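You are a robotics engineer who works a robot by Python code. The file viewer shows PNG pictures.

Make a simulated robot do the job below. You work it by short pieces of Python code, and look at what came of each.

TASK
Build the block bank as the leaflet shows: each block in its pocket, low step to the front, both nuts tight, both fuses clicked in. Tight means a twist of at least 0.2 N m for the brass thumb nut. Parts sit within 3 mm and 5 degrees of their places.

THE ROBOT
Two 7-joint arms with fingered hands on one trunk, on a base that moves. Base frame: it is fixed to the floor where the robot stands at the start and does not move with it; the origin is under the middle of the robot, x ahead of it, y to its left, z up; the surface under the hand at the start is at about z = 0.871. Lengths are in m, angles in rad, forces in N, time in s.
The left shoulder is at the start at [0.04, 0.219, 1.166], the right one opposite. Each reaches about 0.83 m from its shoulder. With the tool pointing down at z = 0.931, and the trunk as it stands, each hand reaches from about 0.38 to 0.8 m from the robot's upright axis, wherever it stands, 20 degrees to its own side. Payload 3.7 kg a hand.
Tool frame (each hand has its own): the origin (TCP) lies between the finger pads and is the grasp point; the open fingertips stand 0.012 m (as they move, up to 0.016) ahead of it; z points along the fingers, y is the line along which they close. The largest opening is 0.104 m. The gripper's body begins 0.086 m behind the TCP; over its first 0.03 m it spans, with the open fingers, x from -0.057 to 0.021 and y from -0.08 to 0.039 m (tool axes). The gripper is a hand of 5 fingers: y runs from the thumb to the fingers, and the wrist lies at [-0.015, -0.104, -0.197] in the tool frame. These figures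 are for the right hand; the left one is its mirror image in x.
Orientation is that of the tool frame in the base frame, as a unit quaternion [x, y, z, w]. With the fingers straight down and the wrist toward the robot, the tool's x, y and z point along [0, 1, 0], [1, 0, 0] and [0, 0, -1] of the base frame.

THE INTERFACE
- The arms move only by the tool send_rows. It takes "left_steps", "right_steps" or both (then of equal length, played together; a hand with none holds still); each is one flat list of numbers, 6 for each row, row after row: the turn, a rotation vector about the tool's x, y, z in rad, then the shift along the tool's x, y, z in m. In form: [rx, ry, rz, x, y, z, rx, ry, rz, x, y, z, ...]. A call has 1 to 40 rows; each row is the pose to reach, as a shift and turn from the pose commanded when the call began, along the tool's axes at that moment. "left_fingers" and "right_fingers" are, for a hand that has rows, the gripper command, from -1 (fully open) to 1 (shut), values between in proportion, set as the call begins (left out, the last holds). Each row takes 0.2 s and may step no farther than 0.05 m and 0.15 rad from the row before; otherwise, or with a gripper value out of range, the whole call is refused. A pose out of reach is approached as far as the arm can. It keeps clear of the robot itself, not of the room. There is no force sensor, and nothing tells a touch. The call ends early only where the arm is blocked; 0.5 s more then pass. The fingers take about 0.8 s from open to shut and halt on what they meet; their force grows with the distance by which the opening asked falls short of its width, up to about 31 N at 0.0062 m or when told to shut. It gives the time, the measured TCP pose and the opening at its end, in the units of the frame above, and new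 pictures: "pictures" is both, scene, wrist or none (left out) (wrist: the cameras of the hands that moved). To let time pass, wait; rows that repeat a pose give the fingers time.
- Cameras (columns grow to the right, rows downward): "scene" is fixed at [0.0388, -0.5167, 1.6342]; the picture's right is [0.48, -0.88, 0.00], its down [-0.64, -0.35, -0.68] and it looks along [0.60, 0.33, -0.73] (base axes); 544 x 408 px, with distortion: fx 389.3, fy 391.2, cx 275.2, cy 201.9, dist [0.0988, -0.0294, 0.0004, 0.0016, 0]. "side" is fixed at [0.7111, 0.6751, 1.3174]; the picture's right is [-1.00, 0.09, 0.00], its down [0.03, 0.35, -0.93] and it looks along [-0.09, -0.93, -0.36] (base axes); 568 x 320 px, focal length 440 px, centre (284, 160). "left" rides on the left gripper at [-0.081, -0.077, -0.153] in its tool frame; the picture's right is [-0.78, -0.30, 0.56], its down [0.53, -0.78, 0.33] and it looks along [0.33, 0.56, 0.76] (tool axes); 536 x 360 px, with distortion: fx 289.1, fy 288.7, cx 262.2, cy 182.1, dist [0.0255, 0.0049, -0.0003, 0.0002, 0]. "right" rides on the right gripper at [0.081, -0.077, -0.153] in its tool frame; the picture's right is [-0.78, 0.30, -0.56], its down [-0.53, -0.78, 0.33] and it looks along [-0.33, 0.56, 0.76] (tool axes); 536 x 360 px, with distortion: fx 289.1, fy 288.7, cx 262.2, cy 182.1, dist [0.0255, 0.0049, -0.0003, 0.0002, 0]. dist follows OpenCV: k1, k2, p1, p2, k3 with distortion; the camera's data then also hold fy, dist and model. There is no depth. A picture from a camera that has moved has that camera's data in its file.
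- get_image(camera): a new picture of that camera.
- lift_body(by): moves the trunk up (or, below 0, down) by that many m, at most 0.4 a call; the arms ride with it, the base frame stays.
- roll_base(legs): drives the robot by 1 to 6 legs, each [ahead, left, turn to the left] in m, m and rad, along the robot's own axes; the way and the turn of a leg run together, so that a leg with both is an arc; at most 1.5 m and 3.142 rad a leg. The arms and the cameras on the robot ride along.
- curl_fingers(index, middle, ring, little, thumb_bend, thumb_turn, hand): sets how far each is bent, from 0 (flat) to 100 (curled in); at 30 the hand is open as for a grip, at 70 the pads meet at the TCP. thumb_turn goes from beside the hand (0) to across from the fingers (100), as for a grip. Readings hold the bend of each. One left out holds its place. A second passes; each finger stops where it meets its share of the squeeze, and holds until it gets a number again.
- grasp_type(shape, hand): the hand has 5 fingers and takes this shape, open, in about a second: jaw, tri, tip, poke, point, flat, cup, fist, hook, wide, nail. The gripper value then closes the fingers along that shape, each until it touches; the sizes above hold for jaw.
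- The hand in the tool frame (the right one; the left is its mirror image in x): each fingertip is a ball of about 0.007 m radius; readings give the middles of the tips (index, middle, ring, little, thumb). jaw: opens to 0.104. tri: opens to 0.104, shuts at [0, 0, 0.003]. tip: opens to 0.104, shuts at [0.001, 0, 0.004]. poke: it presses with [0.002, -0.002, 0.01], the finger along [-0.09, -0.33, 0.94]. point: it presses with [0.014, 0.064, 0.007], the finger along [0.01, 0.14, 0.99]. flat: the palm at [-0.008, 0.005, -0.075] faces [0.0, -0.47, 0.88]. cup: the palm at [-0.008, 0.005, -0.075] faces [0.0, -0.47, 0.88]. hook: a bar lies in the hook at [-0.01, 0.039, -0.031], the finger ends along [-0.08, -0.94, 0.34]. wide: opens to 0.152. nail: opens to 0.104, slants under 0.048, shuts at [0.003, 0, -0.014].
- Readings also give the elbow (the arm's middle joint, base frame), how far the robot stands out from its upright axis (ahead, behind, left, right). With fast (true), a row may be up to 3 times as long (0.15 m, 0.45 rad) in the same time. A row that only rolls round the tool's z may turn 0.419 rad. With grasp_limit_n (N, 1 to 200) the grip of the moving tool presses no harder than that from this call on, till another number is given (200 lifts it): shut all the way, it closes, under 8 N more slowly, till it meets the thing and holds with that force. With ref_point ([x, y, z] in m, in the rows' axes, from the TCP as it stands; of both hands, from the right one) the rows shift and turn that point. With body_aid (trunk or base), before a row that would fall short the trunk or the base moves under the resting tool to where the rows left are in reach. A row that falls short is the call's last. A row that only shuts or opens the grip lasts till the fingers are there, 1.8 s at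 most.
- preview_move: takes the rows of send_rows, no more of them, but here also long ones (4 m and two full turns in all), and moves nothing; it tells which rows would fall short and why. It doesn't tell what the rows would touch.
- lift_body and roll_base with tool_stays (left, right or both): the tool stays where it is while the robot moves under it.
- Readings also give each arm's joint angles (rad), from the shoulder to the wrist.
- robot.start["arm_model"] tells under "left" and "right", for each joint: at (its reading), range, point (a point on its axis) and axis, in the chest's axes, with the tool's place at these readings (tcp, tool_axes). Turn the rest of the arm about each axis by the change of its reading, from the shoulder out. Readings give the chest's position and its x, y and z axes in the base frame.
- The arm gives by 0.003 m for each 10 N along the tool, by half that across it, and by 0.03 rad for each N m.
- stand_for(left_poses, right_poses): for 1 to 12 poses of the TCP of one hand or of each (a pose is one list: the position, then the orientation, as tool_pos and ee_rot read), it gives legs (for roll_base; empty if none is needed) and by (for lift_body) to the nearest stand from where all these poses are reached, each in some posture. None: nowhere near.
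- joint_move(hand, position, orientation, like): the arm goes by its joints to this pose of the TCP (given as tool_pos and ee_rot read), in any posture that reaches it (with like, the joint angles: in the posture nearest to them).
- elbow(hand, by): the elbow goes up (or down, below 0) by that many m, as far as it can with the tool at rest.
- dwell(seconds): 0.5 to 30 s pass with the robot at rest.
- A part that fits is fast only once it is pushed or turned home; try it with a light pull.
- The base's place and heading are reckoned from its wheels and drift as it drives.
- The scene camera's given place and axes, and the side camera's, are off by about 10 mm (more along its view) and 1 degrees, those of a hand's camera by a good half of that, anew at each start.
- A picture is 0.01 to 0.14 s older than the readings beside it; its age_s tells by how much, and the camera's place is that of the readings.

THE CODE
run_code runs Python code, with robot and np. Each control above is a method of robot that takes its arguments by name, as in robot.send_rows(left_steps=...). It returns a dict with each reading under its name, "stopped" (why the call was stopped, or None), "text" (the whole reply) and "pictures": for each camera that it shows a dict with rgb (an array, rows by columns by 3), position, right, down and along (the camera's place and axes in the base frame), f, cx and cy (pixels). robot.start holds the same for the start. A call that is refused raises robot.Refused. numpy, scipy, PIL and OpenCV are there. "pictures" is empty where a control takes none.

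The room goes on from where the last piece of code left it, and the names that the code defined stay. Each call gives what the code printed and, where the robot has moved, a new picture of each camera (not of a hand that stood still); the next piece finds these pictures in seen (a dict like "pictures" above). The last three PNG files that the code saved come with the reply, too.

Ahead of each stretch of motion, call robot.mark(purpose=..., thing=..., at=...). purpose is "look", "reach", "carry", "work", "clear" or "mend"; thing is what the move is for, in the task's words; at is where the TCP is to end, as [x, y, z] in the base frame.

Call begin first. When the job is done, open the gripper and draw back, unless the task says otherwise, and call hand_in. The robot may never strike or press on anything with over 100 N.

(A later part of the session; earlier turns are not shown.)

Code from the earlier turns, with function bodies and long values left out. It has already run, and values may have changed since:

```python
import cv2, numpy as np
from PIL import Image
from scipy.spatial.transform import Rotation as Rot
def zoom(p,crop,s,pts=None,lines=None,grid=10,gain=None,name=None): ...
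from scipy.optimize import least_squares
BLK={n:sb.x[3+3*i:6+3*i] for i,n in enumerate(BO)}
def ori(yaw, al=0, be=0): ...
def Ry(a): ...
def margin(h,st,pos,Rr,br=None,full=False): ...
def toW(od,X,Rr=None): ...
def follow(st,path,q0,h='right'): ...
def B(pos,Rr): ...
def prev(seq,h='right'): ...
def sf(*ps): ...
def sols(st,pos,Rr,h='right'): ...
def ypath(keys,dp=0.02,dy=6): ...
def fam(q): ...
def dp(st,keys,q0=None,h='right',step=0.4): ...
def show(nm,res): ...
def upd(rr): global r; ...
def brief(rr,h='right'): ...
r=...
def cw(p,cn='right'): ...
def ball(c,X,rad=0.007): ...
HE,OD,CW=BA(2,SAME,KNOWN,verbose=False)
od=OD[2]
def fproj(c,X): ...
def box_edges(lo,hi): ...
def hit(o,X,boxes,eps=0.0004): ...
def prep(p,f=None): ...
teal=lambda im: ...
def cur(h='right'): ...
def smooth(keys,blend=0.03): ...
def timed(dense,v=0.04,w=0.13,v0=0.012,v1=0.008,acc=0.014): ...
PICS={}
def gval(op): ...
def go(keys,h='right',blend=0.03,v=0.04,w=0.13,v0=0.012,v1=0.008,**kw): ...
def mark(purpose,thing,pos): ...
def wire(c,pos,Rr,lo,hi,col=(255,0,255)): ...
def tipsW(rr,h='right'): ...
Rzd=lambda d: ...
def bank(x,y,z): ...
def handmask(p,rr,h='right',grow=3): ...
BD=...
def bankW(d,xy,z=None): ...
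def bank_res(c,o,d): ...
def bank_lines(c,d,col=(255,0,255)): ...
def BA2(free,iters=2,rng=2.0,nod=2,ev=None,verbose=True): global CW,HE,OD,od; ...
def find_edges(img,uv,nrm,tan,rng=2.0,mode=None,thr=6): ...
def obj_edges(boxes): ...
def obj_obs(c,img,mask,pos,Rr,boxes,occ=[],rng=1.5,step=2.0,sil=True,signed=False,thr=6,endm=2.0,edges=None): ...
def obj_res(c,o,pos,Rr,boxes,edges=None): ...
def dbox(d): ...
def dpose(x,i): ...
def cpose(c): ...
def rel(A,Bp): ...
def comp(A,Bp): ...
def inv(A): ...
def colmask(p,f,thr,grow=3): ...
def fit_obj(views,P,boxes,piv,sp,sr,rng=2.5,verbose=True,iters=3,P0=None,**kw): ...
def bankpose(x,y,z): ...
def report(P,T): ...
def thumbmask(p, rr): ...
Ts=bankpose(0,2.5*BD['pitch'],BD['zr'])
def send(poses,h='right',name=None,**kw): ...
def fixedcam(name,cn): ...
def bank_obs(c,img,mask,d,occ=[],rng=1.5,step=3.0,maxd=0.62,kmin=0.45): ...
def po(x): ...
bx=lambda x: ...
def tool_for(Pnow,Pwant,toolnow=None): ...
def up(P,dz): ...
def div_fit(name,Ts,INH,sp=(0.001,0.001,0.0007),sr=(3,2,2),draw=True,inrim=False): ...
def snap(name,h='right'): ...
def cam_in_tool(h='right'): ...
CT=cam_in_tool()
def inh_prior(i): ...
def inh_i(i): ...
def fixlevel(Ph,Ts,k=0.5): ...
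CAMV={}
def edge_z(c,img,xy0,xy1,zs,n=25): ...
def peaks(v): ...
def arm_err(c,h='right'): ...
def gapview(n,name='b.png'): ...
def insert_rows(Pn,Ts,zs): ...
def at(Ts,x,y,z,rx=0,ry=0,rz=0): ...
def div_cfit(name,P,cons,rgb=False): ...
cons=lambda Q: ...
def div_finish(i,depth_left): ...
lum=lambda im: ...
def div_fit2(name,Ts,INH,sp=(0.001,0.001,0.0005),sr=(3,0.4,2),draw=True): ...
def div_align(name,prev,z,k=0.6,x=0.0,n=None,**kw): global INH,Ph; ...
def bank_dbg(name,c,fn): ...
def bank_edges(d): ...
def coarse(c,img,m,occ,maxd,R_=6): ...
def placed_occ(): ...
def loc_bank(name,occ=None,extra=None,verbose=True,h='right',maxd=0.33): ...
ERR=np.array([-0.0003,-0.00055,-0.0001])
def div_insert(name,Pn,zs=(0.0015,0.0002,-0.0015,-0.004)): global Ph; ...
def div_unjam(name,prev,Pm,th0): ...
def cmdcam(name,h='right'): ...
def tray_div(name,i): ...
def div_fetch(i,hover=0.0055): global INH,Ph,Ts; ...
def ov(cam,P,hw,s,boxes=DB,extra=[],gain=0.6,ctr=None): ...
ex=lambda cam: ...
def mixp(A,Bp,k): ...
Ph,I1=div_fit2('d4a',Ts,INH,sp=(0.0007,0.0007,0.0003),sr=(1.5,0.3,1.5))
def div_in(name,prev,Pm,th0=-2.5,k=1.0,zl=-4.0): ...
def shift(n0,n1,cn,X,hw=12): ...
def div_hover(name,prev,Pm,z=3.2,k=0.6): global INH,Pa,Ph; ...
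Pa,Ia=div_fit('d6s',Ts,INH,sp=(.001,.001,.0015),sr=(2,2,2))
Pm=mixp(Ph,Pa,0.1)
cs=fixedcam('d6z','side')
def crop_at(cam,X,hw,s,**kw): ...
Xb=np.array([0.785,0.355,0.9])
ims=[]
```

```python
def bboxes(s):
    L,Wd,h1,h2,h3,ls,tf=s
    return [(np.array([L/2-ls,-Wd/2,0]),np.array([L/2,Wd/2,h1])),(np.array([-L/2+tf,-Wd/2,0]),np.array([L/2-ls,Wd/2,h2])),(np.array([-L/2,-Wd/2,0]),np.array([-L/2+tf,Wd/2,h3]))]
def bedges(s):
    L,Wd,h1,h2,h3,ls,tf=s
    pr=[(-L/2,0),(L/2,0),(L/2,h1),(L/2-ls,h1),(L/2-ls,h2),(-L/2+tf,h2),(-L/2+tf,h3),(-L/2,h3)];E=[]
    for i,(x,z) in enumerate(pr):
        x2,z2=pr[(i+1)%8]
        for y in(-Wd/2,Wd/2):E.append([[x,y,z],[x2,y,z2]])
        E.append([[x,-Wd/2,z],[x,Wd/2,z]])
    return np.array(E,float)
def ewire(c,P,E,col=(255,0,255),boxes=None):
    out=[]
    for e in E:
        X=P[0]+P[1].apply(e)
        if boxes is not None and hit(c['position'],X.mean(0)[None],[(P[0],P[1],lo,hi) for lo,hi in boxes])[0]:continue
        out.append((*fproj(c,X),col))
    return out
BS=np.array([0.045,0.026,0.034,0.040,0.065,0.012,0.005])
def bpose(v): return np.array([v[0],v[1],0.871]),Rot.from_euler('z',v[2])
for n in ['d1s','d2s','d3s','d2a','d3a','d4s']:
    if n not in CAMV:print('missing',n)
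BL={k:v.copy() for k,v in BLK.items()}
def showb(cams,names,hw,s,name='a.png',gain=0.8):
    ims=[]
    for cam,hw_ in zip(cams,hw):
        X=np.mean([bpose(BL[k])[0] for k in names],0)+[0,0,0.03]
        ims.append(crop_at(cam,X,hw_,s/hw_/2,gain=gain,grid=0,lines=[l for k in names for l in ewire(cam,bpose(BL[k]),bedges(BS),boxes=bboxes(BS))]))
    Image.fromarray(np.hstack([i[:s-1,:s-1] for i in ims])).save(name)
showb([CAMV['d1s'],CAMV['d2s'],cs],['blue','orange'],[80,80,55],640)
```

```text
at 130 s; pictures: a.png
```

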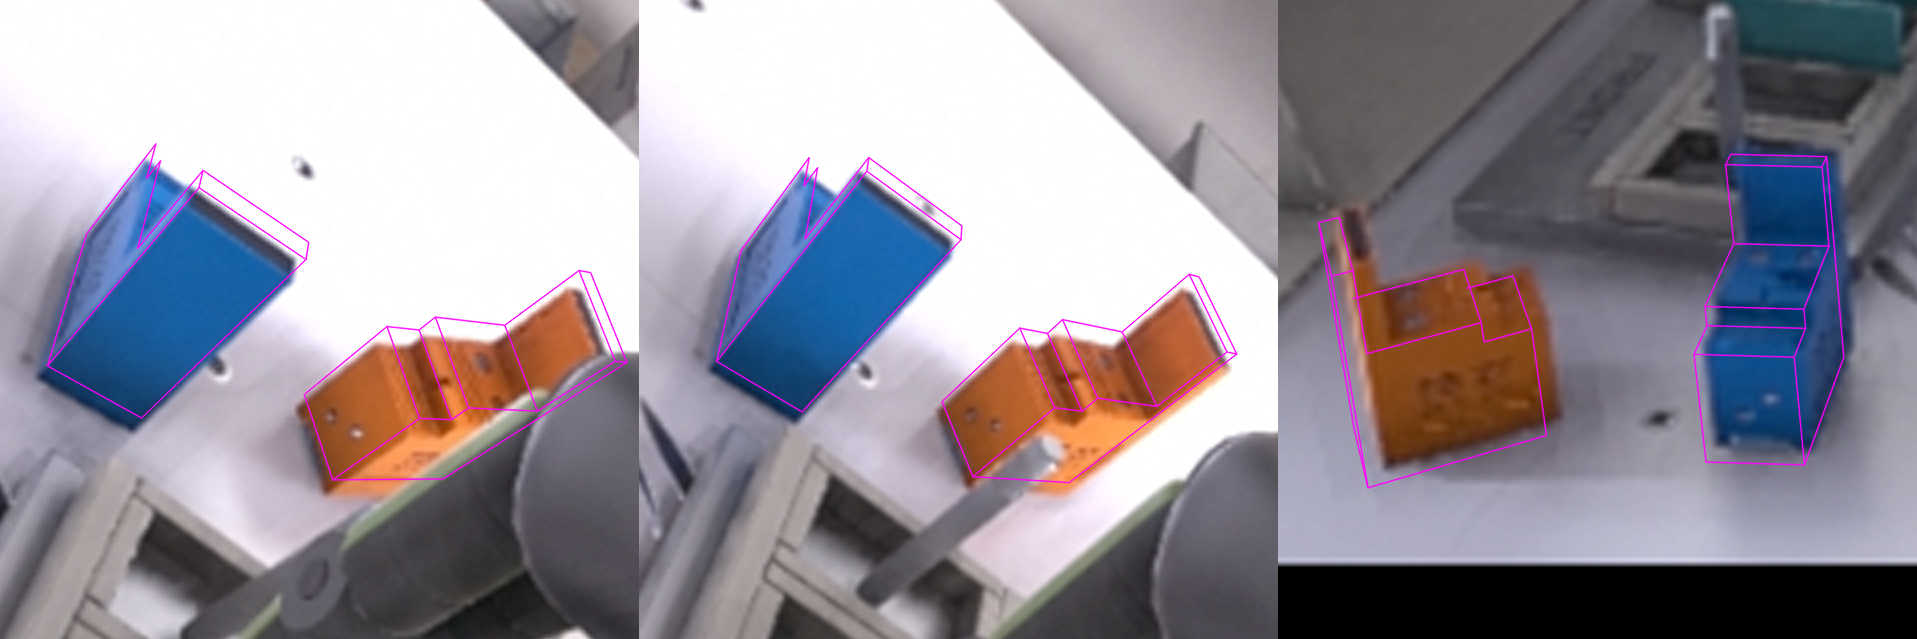

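```python
sat=lambda im:im.max(-1)-im.min(-1)
COLF={'blue':lambda im:im[...,2]-im[...,0],'orange':lambda im:im[...,0]-im[...,2],'red':lambda im:im[...,0]-(im[...,1]+im[...,2])/2,'green':lambda im:im[...,1]-(im[...,0]+im[...,2])/2,
      'yellow':lambda im:(im[...,0]+im[...,1])/2-im[...,2],'purple':lambda im:(im[...,2]+im[...,0])/2-im[...,1],'white':lambda im:-lum(im)}
def bank_occ():
    return [(*bankpose(0,0,0),[-0.037,-0.179,0.87],[0.037,0.179,BD['zr']])]+[(*bankpose(0,s*0.16,0),[-0.0045,-0.0045,0.88],[0.0045,0.0045,0.946]) for s in(-1,1)]+placed_occ()
def fit_blocks(views,names,shape=False,rngs=(4,2.5,1.5,1.2),verbose=True,zfree=False):
    """views: (cam,mask,weight)"""
    global BS
    x=np.r_[np.concatenate([BL[k] for k in names]),BS,0.0];n=len(names);x0=x.copy()
    P=lambda x,i:up(bpose(x[3*i:3*i+3]),x[-1]);S=lambda x:x[3*n:3*n+7]
    IM={(j,k):prep(v[0],COLF[k]) for j,v in enumerate(views) for k in names};IL=[prep(v[0],lum) for v in views]
    for it,rg in enumerate(rngs):
        O=[]
        for j,v in enumerate(views):
            for i,k in enumerate(names):
                occ=bank_occ()+[(*bpose(BL[m]),*b_) for m in BL if m!=k for b_ in bboxes(BS)]
                last=it>=len(rngs)-1
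                o=obj_obs(v[0],IL[j] if last else IM[j,k],v[1],*P(x,i),bboxes(S(x)),occ,rng=rg if not last else 1.0,step=1.5,signed=not last,thr=8 if last else 5,endm=1.5,edges=bedges(S(x)))
                O.append((j,i,o,1.0))
                if last:O.append((j,i,obj_obs(v[0],IM[j,k],v[1],*P(x,i),bboxes(S(x)),occ,rng=rg,step=1.5,signed=True,thr=5,endm=1.5,edges=bedges(S(x))),0.4))
        sg=np.r_[np.tile([0.01,0.01,0.2],n),np.full(7,0.003 if shape and it>0 else 1e-5),0.002 if zfree else 1e-5]
        f=lambda x:np.concatenate([obj_res(views[j][0],o,*P(x,i),None,bedges(S(x)))/0.5*views[j][2]*w for j,i,o,w in O]+[(x-x0)/sg])
        s=least_squares(f,x,loss='soft_l1',x_scale=0.001);x=s.x
        for i,k in enumerate(names):BL[k]=x[3*i:3*i+3].copy()
    BS=S(x).copy();sd=np.sqrt(np.diag(np.linalg.inv(s.jac.T@s.jac)))
    if verbose:
        for i,k in enumerate(names):print(k,np.round(x[3*i:3*i+2],4),round(np.degrees(x[3*i+2]),2),'sd',np.round(sd[3*i:3*i+2]*1000,2),round(np.degrees(sd[3*i+2]),2))
        print('shape',np.round(BS*1000,2),'dz',round(x[-1]*1000,2));print([(j,i,len(o['ids']),round(float(np.median(np.abs(obj_res(views[j][0],o,*P(x,i),None,bedges(S(x)))))),2)) for j,i,o,w in O if len(o['ids']) and w==1])
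    return O
for k in('blue','orange'):BL[k][:2]+=[-0.0028,-0.0055]
hv=lambda n,w=1.0:(CAMV[n],handmask(PICS[n]['right'],PICS[n]['r']),w)
V=[hv(n,0.6) for n in ['d1s','d2s','d3s','d4s']]+[(cs,None,1.0),(fixedcam('d4g1','scene'),None,0.3)]
V=V[:5]
O=fit_blocks(V,['blue','orange'],shape=True)
showb([CAMV['d1s'],CAMV['d2s'],cs],['blue','orange'],[80,80,55],640)
```

```text
blue [0.7433 0.337 ] 99.07 sd [0.05 0.14] 0.19
orange [0.8236 0.3629] 218.44 sd [0.07 0.11] 0.29
shape [45.2  26.28 32.84 38.25 62.2  11.34  6.97] dz -0.0
[(0, 0, 123, 0.29), (0, 1, 57, 0.16), (1, 0, 108, 0.22), (1, 1, 94, 0.13), (2, 0, 104, 0.1), (2, 1, 90, 0.12), (3, 0, 93, 0.11), (3, 1, 84, 0.17), (4, 0, 63, 0.29), (4, 1, 95, 0.29)]
at 130 s; pictures: a.png
```

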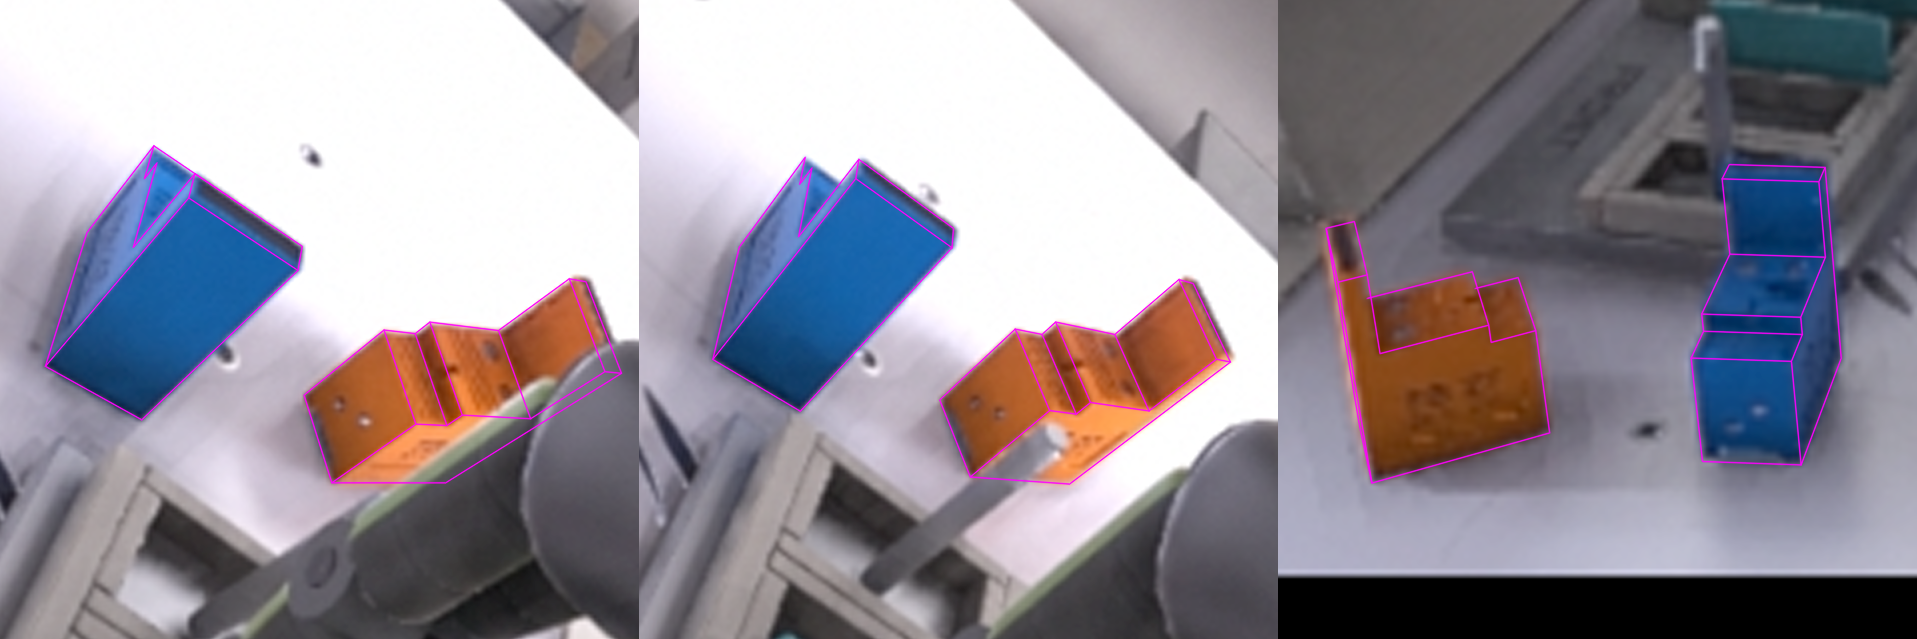

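```python
def toolcam(p):
    q=dict(p);q['position']=CT[0];q['right'],q['down'],q['along']=CT[1].as_matrix().T;return q
def toolgrid(p,x=0.0,name='a.png',crop=(200,90,440,360),s=4):
    q=toolcam(p);L=[]
    for y in np.arange(-0.07,0.071,0.01):L.append((*fproj(q,np.array([[x,y,0.01],[x,y,-0.08]])),(255,0,0) if abs(y)<1e-6 else (255,0,255)))
    for z in np.arange(-0.08,0.011,0.01):L.append((*fproj(q,np.array([[x,-0.07,z],[x,0.07,z]])),(255,0,0) if abs(z)<1e-6 else (0,255,255)))
    return zoom(p,crop,s,lines=L,gain=0.6,grid=0,name=name)
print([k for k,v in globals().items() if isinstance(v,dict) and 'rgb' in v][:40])
print(CW['S']['position'],CW['Sd']['position'])
a=toolgrid(PICS['d6z']['right'],name=None);b=toolgrid(robot.start['pictures']['right'],name=None)
Image.fromarray(np.hstack([np.array(a),np.array(b)])).save('a.png');print(robot.start['right_fingertips'])
```

```text
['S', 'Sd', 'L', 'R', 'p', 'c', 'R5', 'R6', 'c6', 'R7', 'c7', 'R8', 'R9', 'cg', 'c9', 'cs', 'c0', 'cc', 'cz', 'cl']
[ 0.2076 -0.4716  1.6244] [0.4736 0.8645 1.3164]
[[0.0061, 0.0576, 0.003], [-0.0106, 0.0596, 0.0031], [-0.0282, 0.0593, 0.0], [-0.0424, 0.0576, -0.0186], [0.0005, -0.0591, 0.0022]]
at 130 s; pictures: a.png
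```

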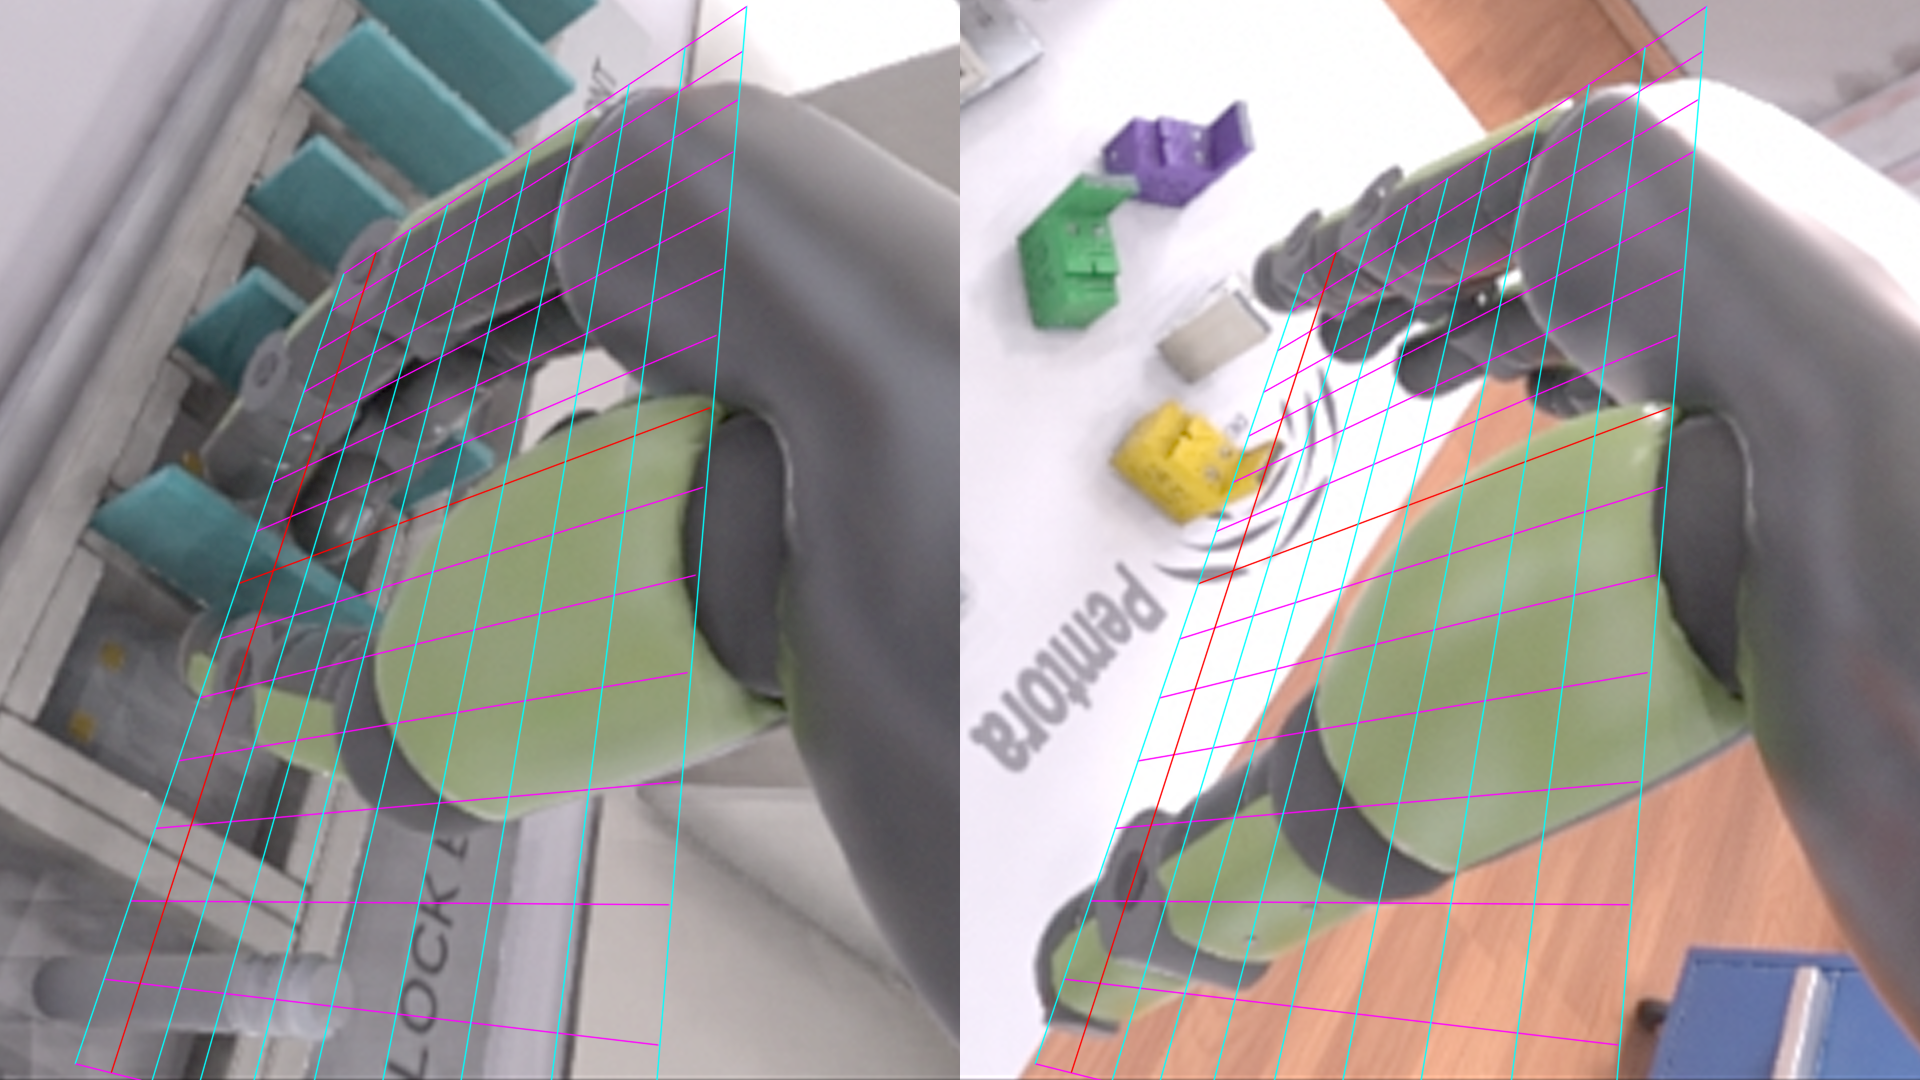

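```python
cc=fixedcam('d1s','scene');cs=fixedcam('d1s','side')
for k in('green','purple','yellow','white'):BL[k][:2]+=[-0.001,-0.004]
def ctr_fix(k,cam):
    # coarse: best colour overlap of the model's silhouette
    im=COLF[k](cam['rgb'].astype(float));best=None
    u,v=fproj(cam,np.array([bpose(BL[k])[0]+[0,0,0.03]]))[0].astype(int)
    for da in np.arange(-8,8.1,1):
        for db in np.arange(-8,8.1,1):
            P=bpose(BL[k]+[da/1000,db/1000,0]);m=np.zeros(im.shape,np.uint8)
            for lo,hi in bboxes(BS):
                C=np.array([[x,y,z] for x in(lo[0],hi[0]) for y in(lo[1],hi[1]) for z in(lo[2],hi[2])])
                cv2.fillConvexPoly(m,cv2.convexHull((fproj(cam,P[0]+P[1].apply(C))*16).astype(np.int32)),1,cv2.LINE_8,4)
            sc=im[m>0].mean()
            if best is None or sc>best[0]:best=(sc,da,db)
    BL[k][:2]+=np.array(best[1:])/1000;print(k,best)
for k in('green','purple','yellow','white','red'):ctr_fix(k,cc)
O=fit_blocks([(cc,None,1.0)],['green','purple','yellow','white','red'],rngs=(1.5,1.2,1.2))
O=fit_blocks([(cc,None,1.0),(cs,None,1.0)],['red'],rngs=(2.5,1.5,1.2,1.2))
showb([cc,fixedcam('d4g1','side')],['green','purple','yellow','white'],[42,40],900,gain=0.9)
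showb([cc,cs],['red'],[22,22],700,name='b.png')
```

```text
green (np.float64(39.76138828633405), np.float64(-2.0), np.float64(2.0))
purple (np.float64(37.36734693877551), np.float64(-2.0), np.float64(1.0))
yellow (np.float64(82.66666666666667), np.float64(0.0), np.float64(4.0))
white (np.float64(-151.96885037406483), np.float64(-8.0), np.float64(0.0))
red (np.float64(77.41181102362205), np.float64(1.0), np.float64(1.0))
green [ 0.7854 -0.1622] 234.48 sd [0.47 0.4 ] 1.1
purple [ 0.8733 -0.1523] 137.59 sd [0.44 0.3 ] 1.73
yellow [ 0.7591 -0.2604] 97.84 sd [0.45 0.28] 1.5
white [ 0.8291 -0.2307] -0.5 sd [0.64 0.42] 1.23
red [ 0.4198 -0.2705] -36.14 sd [0.2  0.19] 0.8
shape [45.2  26.28 32.84 38.25 62.2  11.34  6.97] dz 0.0
[(0, 0, 35, 0.17), (0, 1, 36, 0.11), (0, 2, 42, 0.39), (0, 3, 32, 0.5), (0, 4, 53, 0.18)]
red [ 0.4199 -0.2706] -35.99 sd [0.17 0.19] 0.79
shape [45.2  26.28 32.84 38.25 62.2  11.34  6.97] dz 0.0
[(0, 0, 54, 0.22), (1, 0, 35, 0.26)]
at 130 s; pictures: a.png, b.png
```

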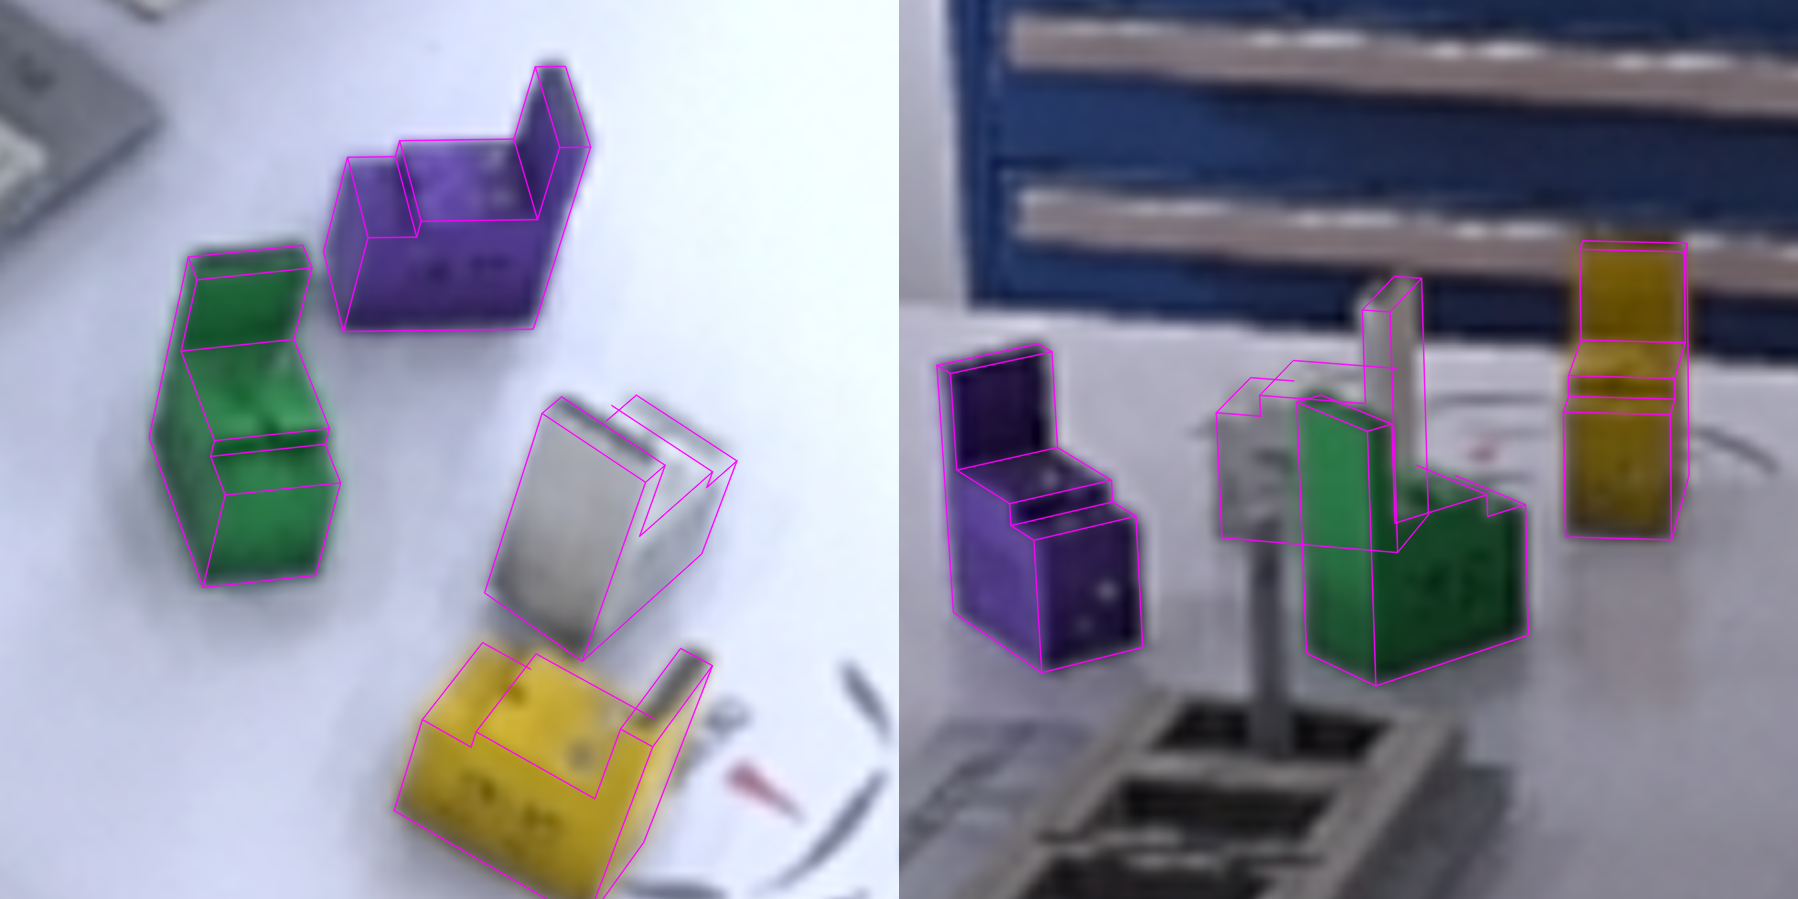

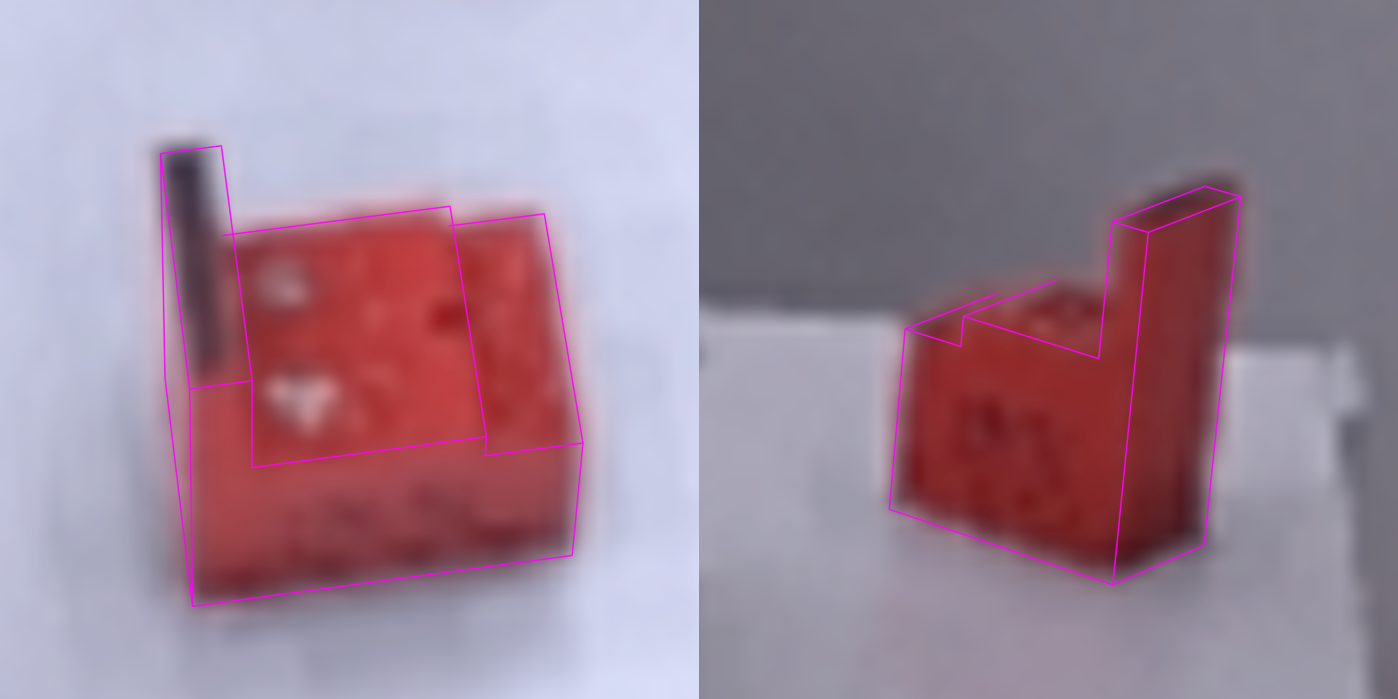

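```python
def stnow():
    bp=r['robot x, y, heading'];p,Rr=toW(od,np.array([bp[0],bp[1],0]),Rot.from_euler('z',bp[2]));return (p[0],p[1],np.degrees(Rr.as_rotvec()[2]),r['chest position'][2])
st=stnow();print(st)
POCK={'green':-3,'white':-2,'red':-1,'blue':0,'yellow':1,'purple':2,'orange':3}
def pocket(k,z=0.883): return bankpose(0,POCK[k]*BD['pitch'],z)
FIN=np.array([-BS[0]/2+BS[6]/2,0,0.055])
wrap=lambda d:(d+180)%360-180
def task(k,flip,mode='fin',al=0,turn=None):
    P=bpose(BL[k]);Q=pocket(k);g=FIN if mode=='fin' else np.array([0,0,0.028])
    a=P[0]+P[1].apply(g);b=Q[0]+Q[1].apply(g);y0=wrap(np.degrees(BL[k][2])+180*flip)
    y1=0 if not flip else (180 if turn is None or turn>0 else -180)
    if turn is not None and not flip: y0=y0+360*turn
    zt=g[2]+0.952
    return [np.r_[a,y0,al],np.r_[a[:2],zt-0.02,y0,al],np.r_[b[:2],zt,y1,al],np.r_[b,y1,al]]
import time
t0=time.time()
for k in ['blue','red','white','green','yellow','purple','orange']:
    show(k+' fin 0',dp(st,task(k,0)))
    for tn in(1,-1):show('   flip %d'%tn,dp(st,task(k,1,turn=tn)))
print(time.time()-t0)
```

```text
(np.float64(0.06274169516325034), np.float64(0.1257427073731501), np.float64(65.62183577058732), 1.1652)
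blue fin 0 A-n 0.58 -> B-n | A+n 0.56 -> B-n | A+p 0.51 -> A+p | B+n 0.32 -> B-n
   flip 1 
   flip -1 B+p 0.00 -> B-p | A+p 0.00 -> A+p
red fin 0 A+n 0.06 -> A+n | A+p 0.06 -> A+p
   flip 1 B-p 0.02 -> B-p | A+p 0.02 -> A+p
   flip -1 
white fin 0 A+n 0.63 -> A+n | A+p 0.63 -> A+p | B-n 0.24 -> B-n
   flip 1 
   flip -1 
green fin 0 A+n 0.44 -> A+n | B-p 0.29 -> B-p | B-n 0.29 -> B-n
   flip 1 
   flip -1 
yellow fin 0 
   flip 1 
   flip -1 
purple fin 0 
   flip 1 
   flip -1 
orange fin 0 
   flip 1 
   flip -1 
2.292245864868164
at 130 s; pictures: none, as the robot has not moved
```

```python
def quick(st,keys):
    return min(margin('right',st,k_[:3],ori(*k_[3:])) for k_ in keys)
import itertools
t0=time.time()
for k in ['red','green','yellow','purple','orange']:
    for flip in(0,1):
        T_=task(k,flip);res=[]
        for a0,b0,hd,zc in itertools.product([0.06,0.085],np.arange(-0.35,0.41,0.05),[55,65,80,95],[1.165,1.23]):
            res.append((quick((a0,b0,hd,zc),T_),a0,round(b0,2),hd,zc))
        res.sort(reverse=True);print(k,flip,[tuple(round(float(x),2) for x in q) for q in res[:4]],sum(q[0]>0.05 for q in res))
print(time.time()-t0)
```

```text
red 0 [(0.63, 0.06, 0.4, 55.0, 1.23), (0.61, 0.09, 0.4, 55.0, 1.23), (0.55, 0.06, 0.35, 55.0, 1.23), (0.54, 0.06, 0.3, 65.0, 1.23)] 101
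red 1 [(0.31, 0.09, 0.1, 80.0, 1.23), (0.3, 0.09, 0.05, 80.0, 1.23), (0.29, 0.09, 0.15, 80.0, 1.23), (0.29, 0.09, -0.0, 80.0, 1.23)] 58
green 0 [(0.59, 0.09, 0.15, 65.0, 1.17), (0.58, 0.09, -0.2, 95.0, 1.23), (0.58, 0.09, 0.1, 80.0, 1.17), (0.57, 0.09, 0.1, 55.0, 1.17)] 137
green 1 [(0.31, 0.09, -0.0, 80.0, 1.23), (0.3, 0.09, 0.05, 80.0, 1.23), (0.3, 0.09, -0.05, 80.0, 1.23), (0.28, 0.09, -0.1, 80.0, 1.23)] 60
yellow 0 [(0.68, 0.09, -0.15, 55.0, 1.23), (0.67, 0.09, -0.1, 55.0, 1.23), (0.66, 0.06, -0.15, 55.0, 1.23), (0.65, 0.06, -0.15, 55.0, 1.17)] 86
yellow 1 [(0.3, 0.09, 0.15, 80.0, 1.23), (0.3, 0.09, 0.2, 80.0, 1.23), (0.29, 0.09, 0.1, 80.0, 1.23), (0.27, 0.09, 0.1, 95.0, 1.23)] 42
purple 0 [(-1.0, 0.09, 0.4, 95.0, 1.23), (-1.0, 0.09, 0.4, 95.0, 1.17), (-1.0, 0.09, 0.4, 80.0, 1.23), (-1.0, 0.09, 0.4, 80.0, 1.17)] 0
purple 1 [(0.3, 0.09, 0.2, 80.0, 1.23), (0.29, 0.09, 0.15, 80.0, 1.23), (0.26, 0.09, 0.1, 80.0, 1.23), (0.26, 0.09, 0.1, 95.0, 1.23)] 28
orange 0 [(-0.01, 0.09, 0.4, 80.0, 1.17), (-1.0, 0.09, 0.4, 95.0, 1.23), (-1.0, 0.09, 0.4, 95.0, 1.17), (-1.0, 0.09, 0.4, 80.0, 1.23)] 0
orange 1 [(0.3, 0.09, 0.25, 80.0, 1.23), (0.29, 0.09, 0.2, 80.0, 1.23), (0.29, 0.09, 0.3, 80.0, 1.23), (0.27, 0.09, 0.15, 80.0, 1.23)] 51
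25.880958557128906
at 130 s; pictures: none, as the robot has not moved
```

```python
t0=time.time()
for zc in(1.165,1.23):
  s_=(st[0],st[1],st[2],zc)
  for al in(10,15,20):
    print('--- zc',zc,'al',al)
    for k in ['green','yellow','purple','orange']:
        for tn in(1,-1):
            T_=task(k,1,'len',al,tn)
            if abs(T_[0][3]-T_[-1][3])>270:continue
            show('%s flip %d (%.0f)'%(k,tn,T_[0][3]),dp(s_,T_))
print(time.time()-t0)
```

```text
--- zc 1.165 al 10
green flip 1 (54) B-p 0.27 -> B-p | A+p 0.27 -> A+p | B-n 0.10 -> B-n
green flip -1 (54) A+n 0.24 -> A+n | B-n 0.08 -> B-n
yellow flip 1 (-82) B-n 0.08 -> A-n | A+n 0.07 -> B+n
yellow flip -1 (-82) A+p 0.24 -> A+p | B-p 0.07 -> B-p | A+n 0.05 -> A+n
purple flip 1 (-42) A+n 0.12 -> A-n | B-n 0.12 -> A-n
purple flip -1 (-42) A+p 0.19 -> A+p
orange flip 1 (38) 
orange flip -1 (38) 
--- zc 1.165 al 15
green flip 1 (54) B-p 0.45 -> B-p | A+p 0.41 -> A+p | B-n 0.19 -> B-n
green flip -1 (54) A+n 0.34 -> A+n | B-n 0.14 -> B-n
yellow flip 1 (-82) B-n 0.28 -> B+n | A+n 0.15 -> B+n
yellow flip -1 (-82) A+p 0.38 -> A+p | B-p 0.28 -> B-p | A+n 0.14 -> A+n
purple flip 1 (-42) B-n 0.20 -> A-n | A+n 0.17 -> A-n
purple flip -1 (-42) A+p 0.22 -> A+p | B-p 0.13 -> B+p | A+n 0.05 -> A+n
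orange flip 1 (38) A+p 0.27 -> A+p | A-n 0.22 -> A-n | A+n 0.22 -> A-n
orange flip -1 (38) A-p 0.08 -> A-p
--- zc 1.165 al 20
green flip 1 (54) B-p 0.52 -> B-p | A+p 0.51 -> A+p | B-n 0.27 -> B-n
green flip -1 (54) A+n 0.42 -> A+n | B-n 0.17 -> B-n
yellow flip 1 (-82) B-n 0.34 -> B+n | A+n 0.15 -> B+n
yellow flip -1 (-82) B-p 0.39 -> B+p | A+p 0.38 -> A+p | A+n 0.22 -> A+n | B-n 0.00 -> B-n
purple flip 1 (-42) A+n 0.12 -> B+n | B-n 0.12 -> B+n
purple flip -1 (-42) B-p 0.12 -> B+p | A+n 0.12 -> A+n | A+p 0.12 -> A+p
orange flip 1 (38) A+p 0.28 -> A+p | A-n 0.28 -> A-n | A+n 0.28 -> A-n
orange flip -1 (38) A-n 0.01 -> A+n | A+n 0.01 -> A+n
--- zc 1.23 al 10
green flip 1 (54) A+p 0.27 -> A+p | B-p 0.24 -> A-p | B-n 0.08 -> A+n | A+n 0.08 -> A+n
green flip -1 (54) A+n 0.28 -> A+n
yellow flip 1 (-82) B-n 0.24 -> A-n | A+n 0.15 -> A-n
yellow flip -1 (-82) A+p 0.27 -> A+p | B-p 0.11 -> A-p | A+n 0.01 -> A+n
purple flip 1 (-42) B-n 0.13 -> A-n | A+n 0.13 -> A-n
purple flip -1 (-42) A+p 0.13 -> A+p | B-p 0.13 -> A-p
orange flip 1 (38) 
orange flip -1 (38) 
--- zc 1.23 al 15
green flip 1 (54) B-p 0.46 -> B-p | A+p 0.46 -> A+p | B-n 0.16 -> B-n | A+n 0.08 -> A+n
green flip -1 (54) A+n 0.39 -> A+n | B-n 0.02 -> B-n
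yellow flip 1 (-82) B-n 0.22 -> A-n | A+n 0.20 -> A-n
yellow flip -1 (-82) A+p 0.43 -> A+p | B-p 0.15 -> A-p | A+n 0.12 -> A+n
purple flip 1 (-42) A+n 0.27 -> A-n | B-n 0.27 -> A-n
purple flip -1 (-42) A+p 0.27 -> A+p | B-p 0.24 -> A-p | A+n 0.01 -> A+n
orange flip 1 (38) A+p 0.26 -> A+p | A+n 0.26 -> A-n | A-n 0.26 -> A-n
orange flip -1 (38) A-p 0.04 -> A-p
--- zc 1.23 al 20
green flip 1 (54) B-p 0.47 -> B-p | A+p 0.47 -> A+p | B-n 0.26 -> B-n | A+n 0.12 -> A+n
green flip -1 (54) A+n 0.47 -> A+n | B-n 0.10 -> B-n
yellow flip 1 (-82) B-n 0.34 -> A-n | A+n 0.25 -> A-n
yellow flip -1 (-82) A+p 0.41 -> A+p | B-p 0.24 -> A-p | A+n 0.20 -> A+n
purple flip 1 (-42) 
purple flip -1 (-42) 
orange flip 1 (38) A-n 0.14 -> A-n | A+n 0.14 -> A-n | A+p 0.14 -> A+p
orange flip -1 (38) 
16.41680145263672
at 130 s; pictures: none, as the robot has not moved
```

```python
def fin_pose(k,z=0.054):
    P=bpose(BL[k]);y=np.degrees(BL[k][2]);return (P[0]+P[1].apply([FIN[0]+0.001,0,z])-ERR,ori(y))
G=fin_pose('blue');p0,R0_=cur()
mark('reach','blue block',G[0])
keys=[((p0[0],p0[1],0.975),R0_),(np.r_[G[0][:2],0.975],G[1]),G]
go(keys,blend=0.025,v0=0.012,v1=0.007,fing=gval(0.018),name='blue0');print(r['right_fingertips'])
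c=loc_bank('blue0',extra=colmask(PICS['blue0']['right'],COLF['blue'],30));CAMV['blue0']=c;print(arm_err(c)*1000)
zoom(c,(130,100,400,360),4,lines=ewire(c,bpose(BL['blue']),bedges(BS),boxes=bboxes(BS))+bank_lines(c,BD,(0,255,0)),gain=0.8,grid=0,name='a.png')
```

```text
t 133.0 rows 13 W [0.7477 0.3214 0.9248] err mm [ 1.3  1.7 -0.3] deg [-0.16  0.2   0.11] gap 0.0182 q [2.033, 0.473, 2.279, 1.232, 1.377, 1.255, 0.988] chest 1.1665
[[0.0081, 0.0161, 0.0041], [-0.0087, 0.0159, 0.0048], [-0.0248, -0.0067, -0.0551], [-0.0356, -0.0082, -0.062], [-0.0001, -0.0156, 0.0034]]
bank fit 59 mad 0.10 corr mm/mrad [ 1.53 -1.16  0.07 -0.76 -0.47 -0.94]
[2.194  0.1999 0.5412]
at 133 s; pictures: scene, right, side, a.png
```

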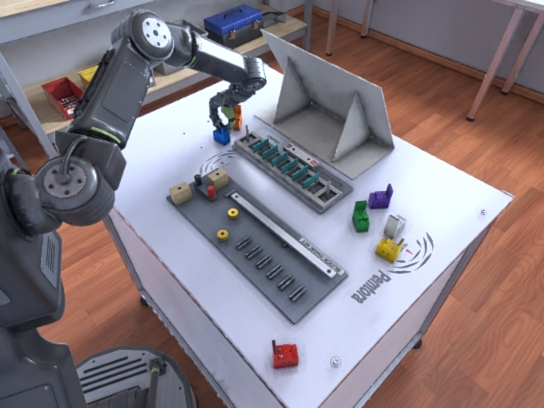

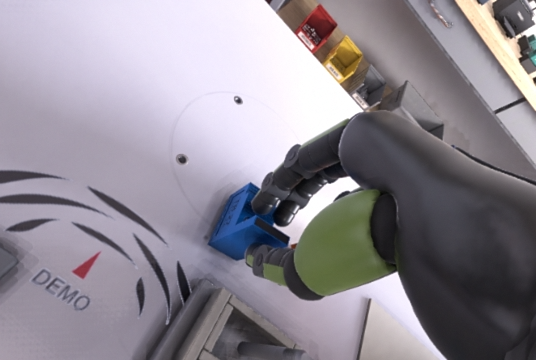

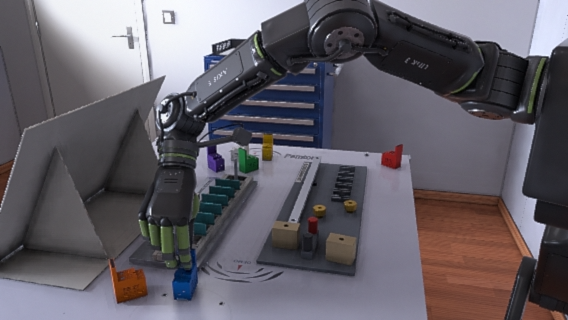

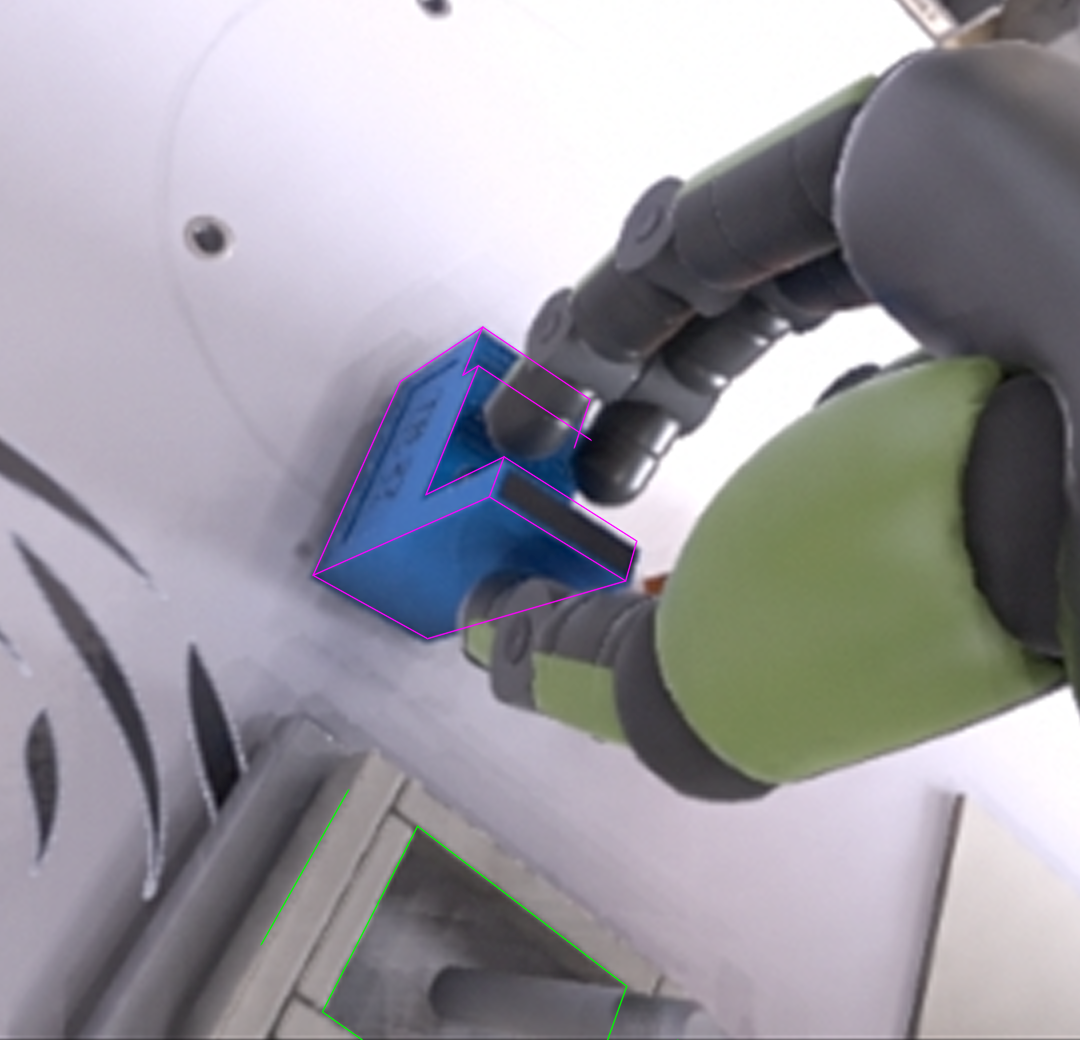

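```python
def blk_fit(c,name,k,P,sp=(0.0015,0.0015,0.0015),sr=(3,3,3),occ=None,rng=3.5,piv=(-0.019,0,0.05),verbose=True,mask=None,side=False):
    p=PICS[name]['right'];m=handmask(p,PICS[name]['r'],grow=1) if mask is None else mask;occ=bank_occ() if occ is None else occ
    E=bedges(BS);bx_=bboxes(BS);ic,il=prep(p,COLF[k]),prep(p,lum)
    kw=dict(step=1.2,endm=1.5,edges=E)
    P1,O=fit_obj([(c,ic,m,occ)],P,bx_,piv,sp,sr,rng=rng,signed=True,thr=4,verbose=False,iters=4,**kw)
    V=[(c,il,m,occ),(c,ic,m,occ)]
    P2,O=fit_obj(V,P,bx_,piv,sp,sr,rng=1.1,signed=False,sil=False,thr=7,P0=P1,iters=2,verbose=verbose,**kw)
    return P2,O
def blk_draw(c,name,k,P,O,extra=[],hw=62):
    cs=fixedcam(name,'side');cc=fixedcam(name,'scene');ctr=P[0]+P[1].apply([0,0,0.03]);ims=[]
    for cam,hw_,pts in((c,hw,np.vstack([o['q'] for o in O if len(o['ids'])])),(cs,28,None),(cc,22,None)):
        ims.append(crop_at(cam,ctr,hw_,(800 if cam is c else 560)/2/hw_,gain=0.7,grid=0,pts=pts,lines=ewire(cam,P,bedges(BS),boxes=bboxes(BS))+(extra if cam is c else [])))
    out=np.zeros((800,1920,3),np.uint8);x=0
    for i in ims:out[:i.shape[0],x:x+i.shape[1]]=i[:800];x+=i.shape[1]
    Image.fromarray(out).save('a.png')
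def blk_look(name,k,INH,Ts,**kw):
    p=PICS[name]['right'];c=loc_bank(name,extra=colmask(p,COLF[k],30) if k!='white' else None);CAMV[name]=c
    P,O=blk_fit(c,name,k,comp(cpose(c),INH),**kw);report(P,Ts);print('arm err',np.round(arm_err(c)*1000,2),r['right_fingertips'][:2],r['right_fingertips'][4])
    blk_draw(c,name,k,P,O,bank_lines(c,BD,(0,255,0)));return P,rel(cpose(c),P)
send([cur()],fing=1,limit=10,name='blue1');print(r['right_fingertips'])
c=dict(CAMV['blue0'],rgb=PICS['blue1']['right']['rgb'])
P,O=blk_fit(c,'blue1','blue',bpose(BL['blue']),sp=(0.0015,0.0015,0.0004));report(P,bpose(BL['blue']))
INH=rel(cpose(c),P);print('in tool',comp(CT,INH)[0]*1000)
Ts=pocket('blue',BD['zr'])
T=comp(up(Ts,0.026),inv(comp(CT,INH)));T=(T[0]-ERR,T[1]);p0,R0_=cur()
mark('carry','blue block',T[0]-[0,0,0.037])
go([(np.r_[p0[:2],1.012],R0_),(np.r_[T[0][:2],1.012],T[1]),T],blend=0.025,v0=0.008,v1=0.007,name='blue2')
Ph,INH=blk_look('blue2','blue',INH,Ts,sp=(0.001,0.001,0.0007))
```

```text
t 134.1 rows 1 W [0.7461 0.3214 0.9247] err mm [-0.3  1.7 -0.4] deg [-0.05  0.22  0.11] gap 0.0039 q [2.035, 0.473, 2.279, 1.237, 1.377, 1.255, 0.986] chest 1.1665
[[0.0085, 0.0066, 0.0042], [-0.0092, 0.0071, 0.0043], [-0.0247, -0.0076, -0.0568], [-0.0362, -0.0082, -0.0633], [0.0002, -0.0103, 0.0031]]
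obj fit [130, 106] mad [0.15, 0.17] d mm [ 2.22 -0.21  0.21] deg [0.07 0.23 1.29] sd [0.27 0.17 0.3 ] [0.15 0.26 0.13]
offset from target mm [2.02 0.28 0.14] deg [0.07 0.23 1.29]
in tool [ 2.8112 19.8826 54.471 ]
t 138.4 rows 19 W [0.7666 0.1067 0.9753] err mm [-0.4  1.6  0.1] deg [-0.2   0.18 -0.12] gap 0.001 q [2.197, 0.271, 1.901, 1.929, 1.892, 0.606, 1.78] chest 1.1654
bank fit 309 mad 0.15 corr mm/mrad [-2.18  1.43  0.76  1.13  5.52  0.35]
obj fit [129, 127] mad [0.12, 0.18] d mm [0.08 0.57 1.02] deg [-1.4   3.38  2.12] sd [0.27 0.16 0.3 ] [0.12 0.25 0.14]
offset from target mm [-4.78  3.4  26.41] deg [-1.72  3.75  2.07]
arm err [-1.81  3.21  0.43] [[0.0085, 0.0066, 0.0042], [-0.0092, 0.0071, 0.0043]] [-0.0003, -0.0094, 0.0042]
at 138 s; pictures: scene, right, side, a.png
```

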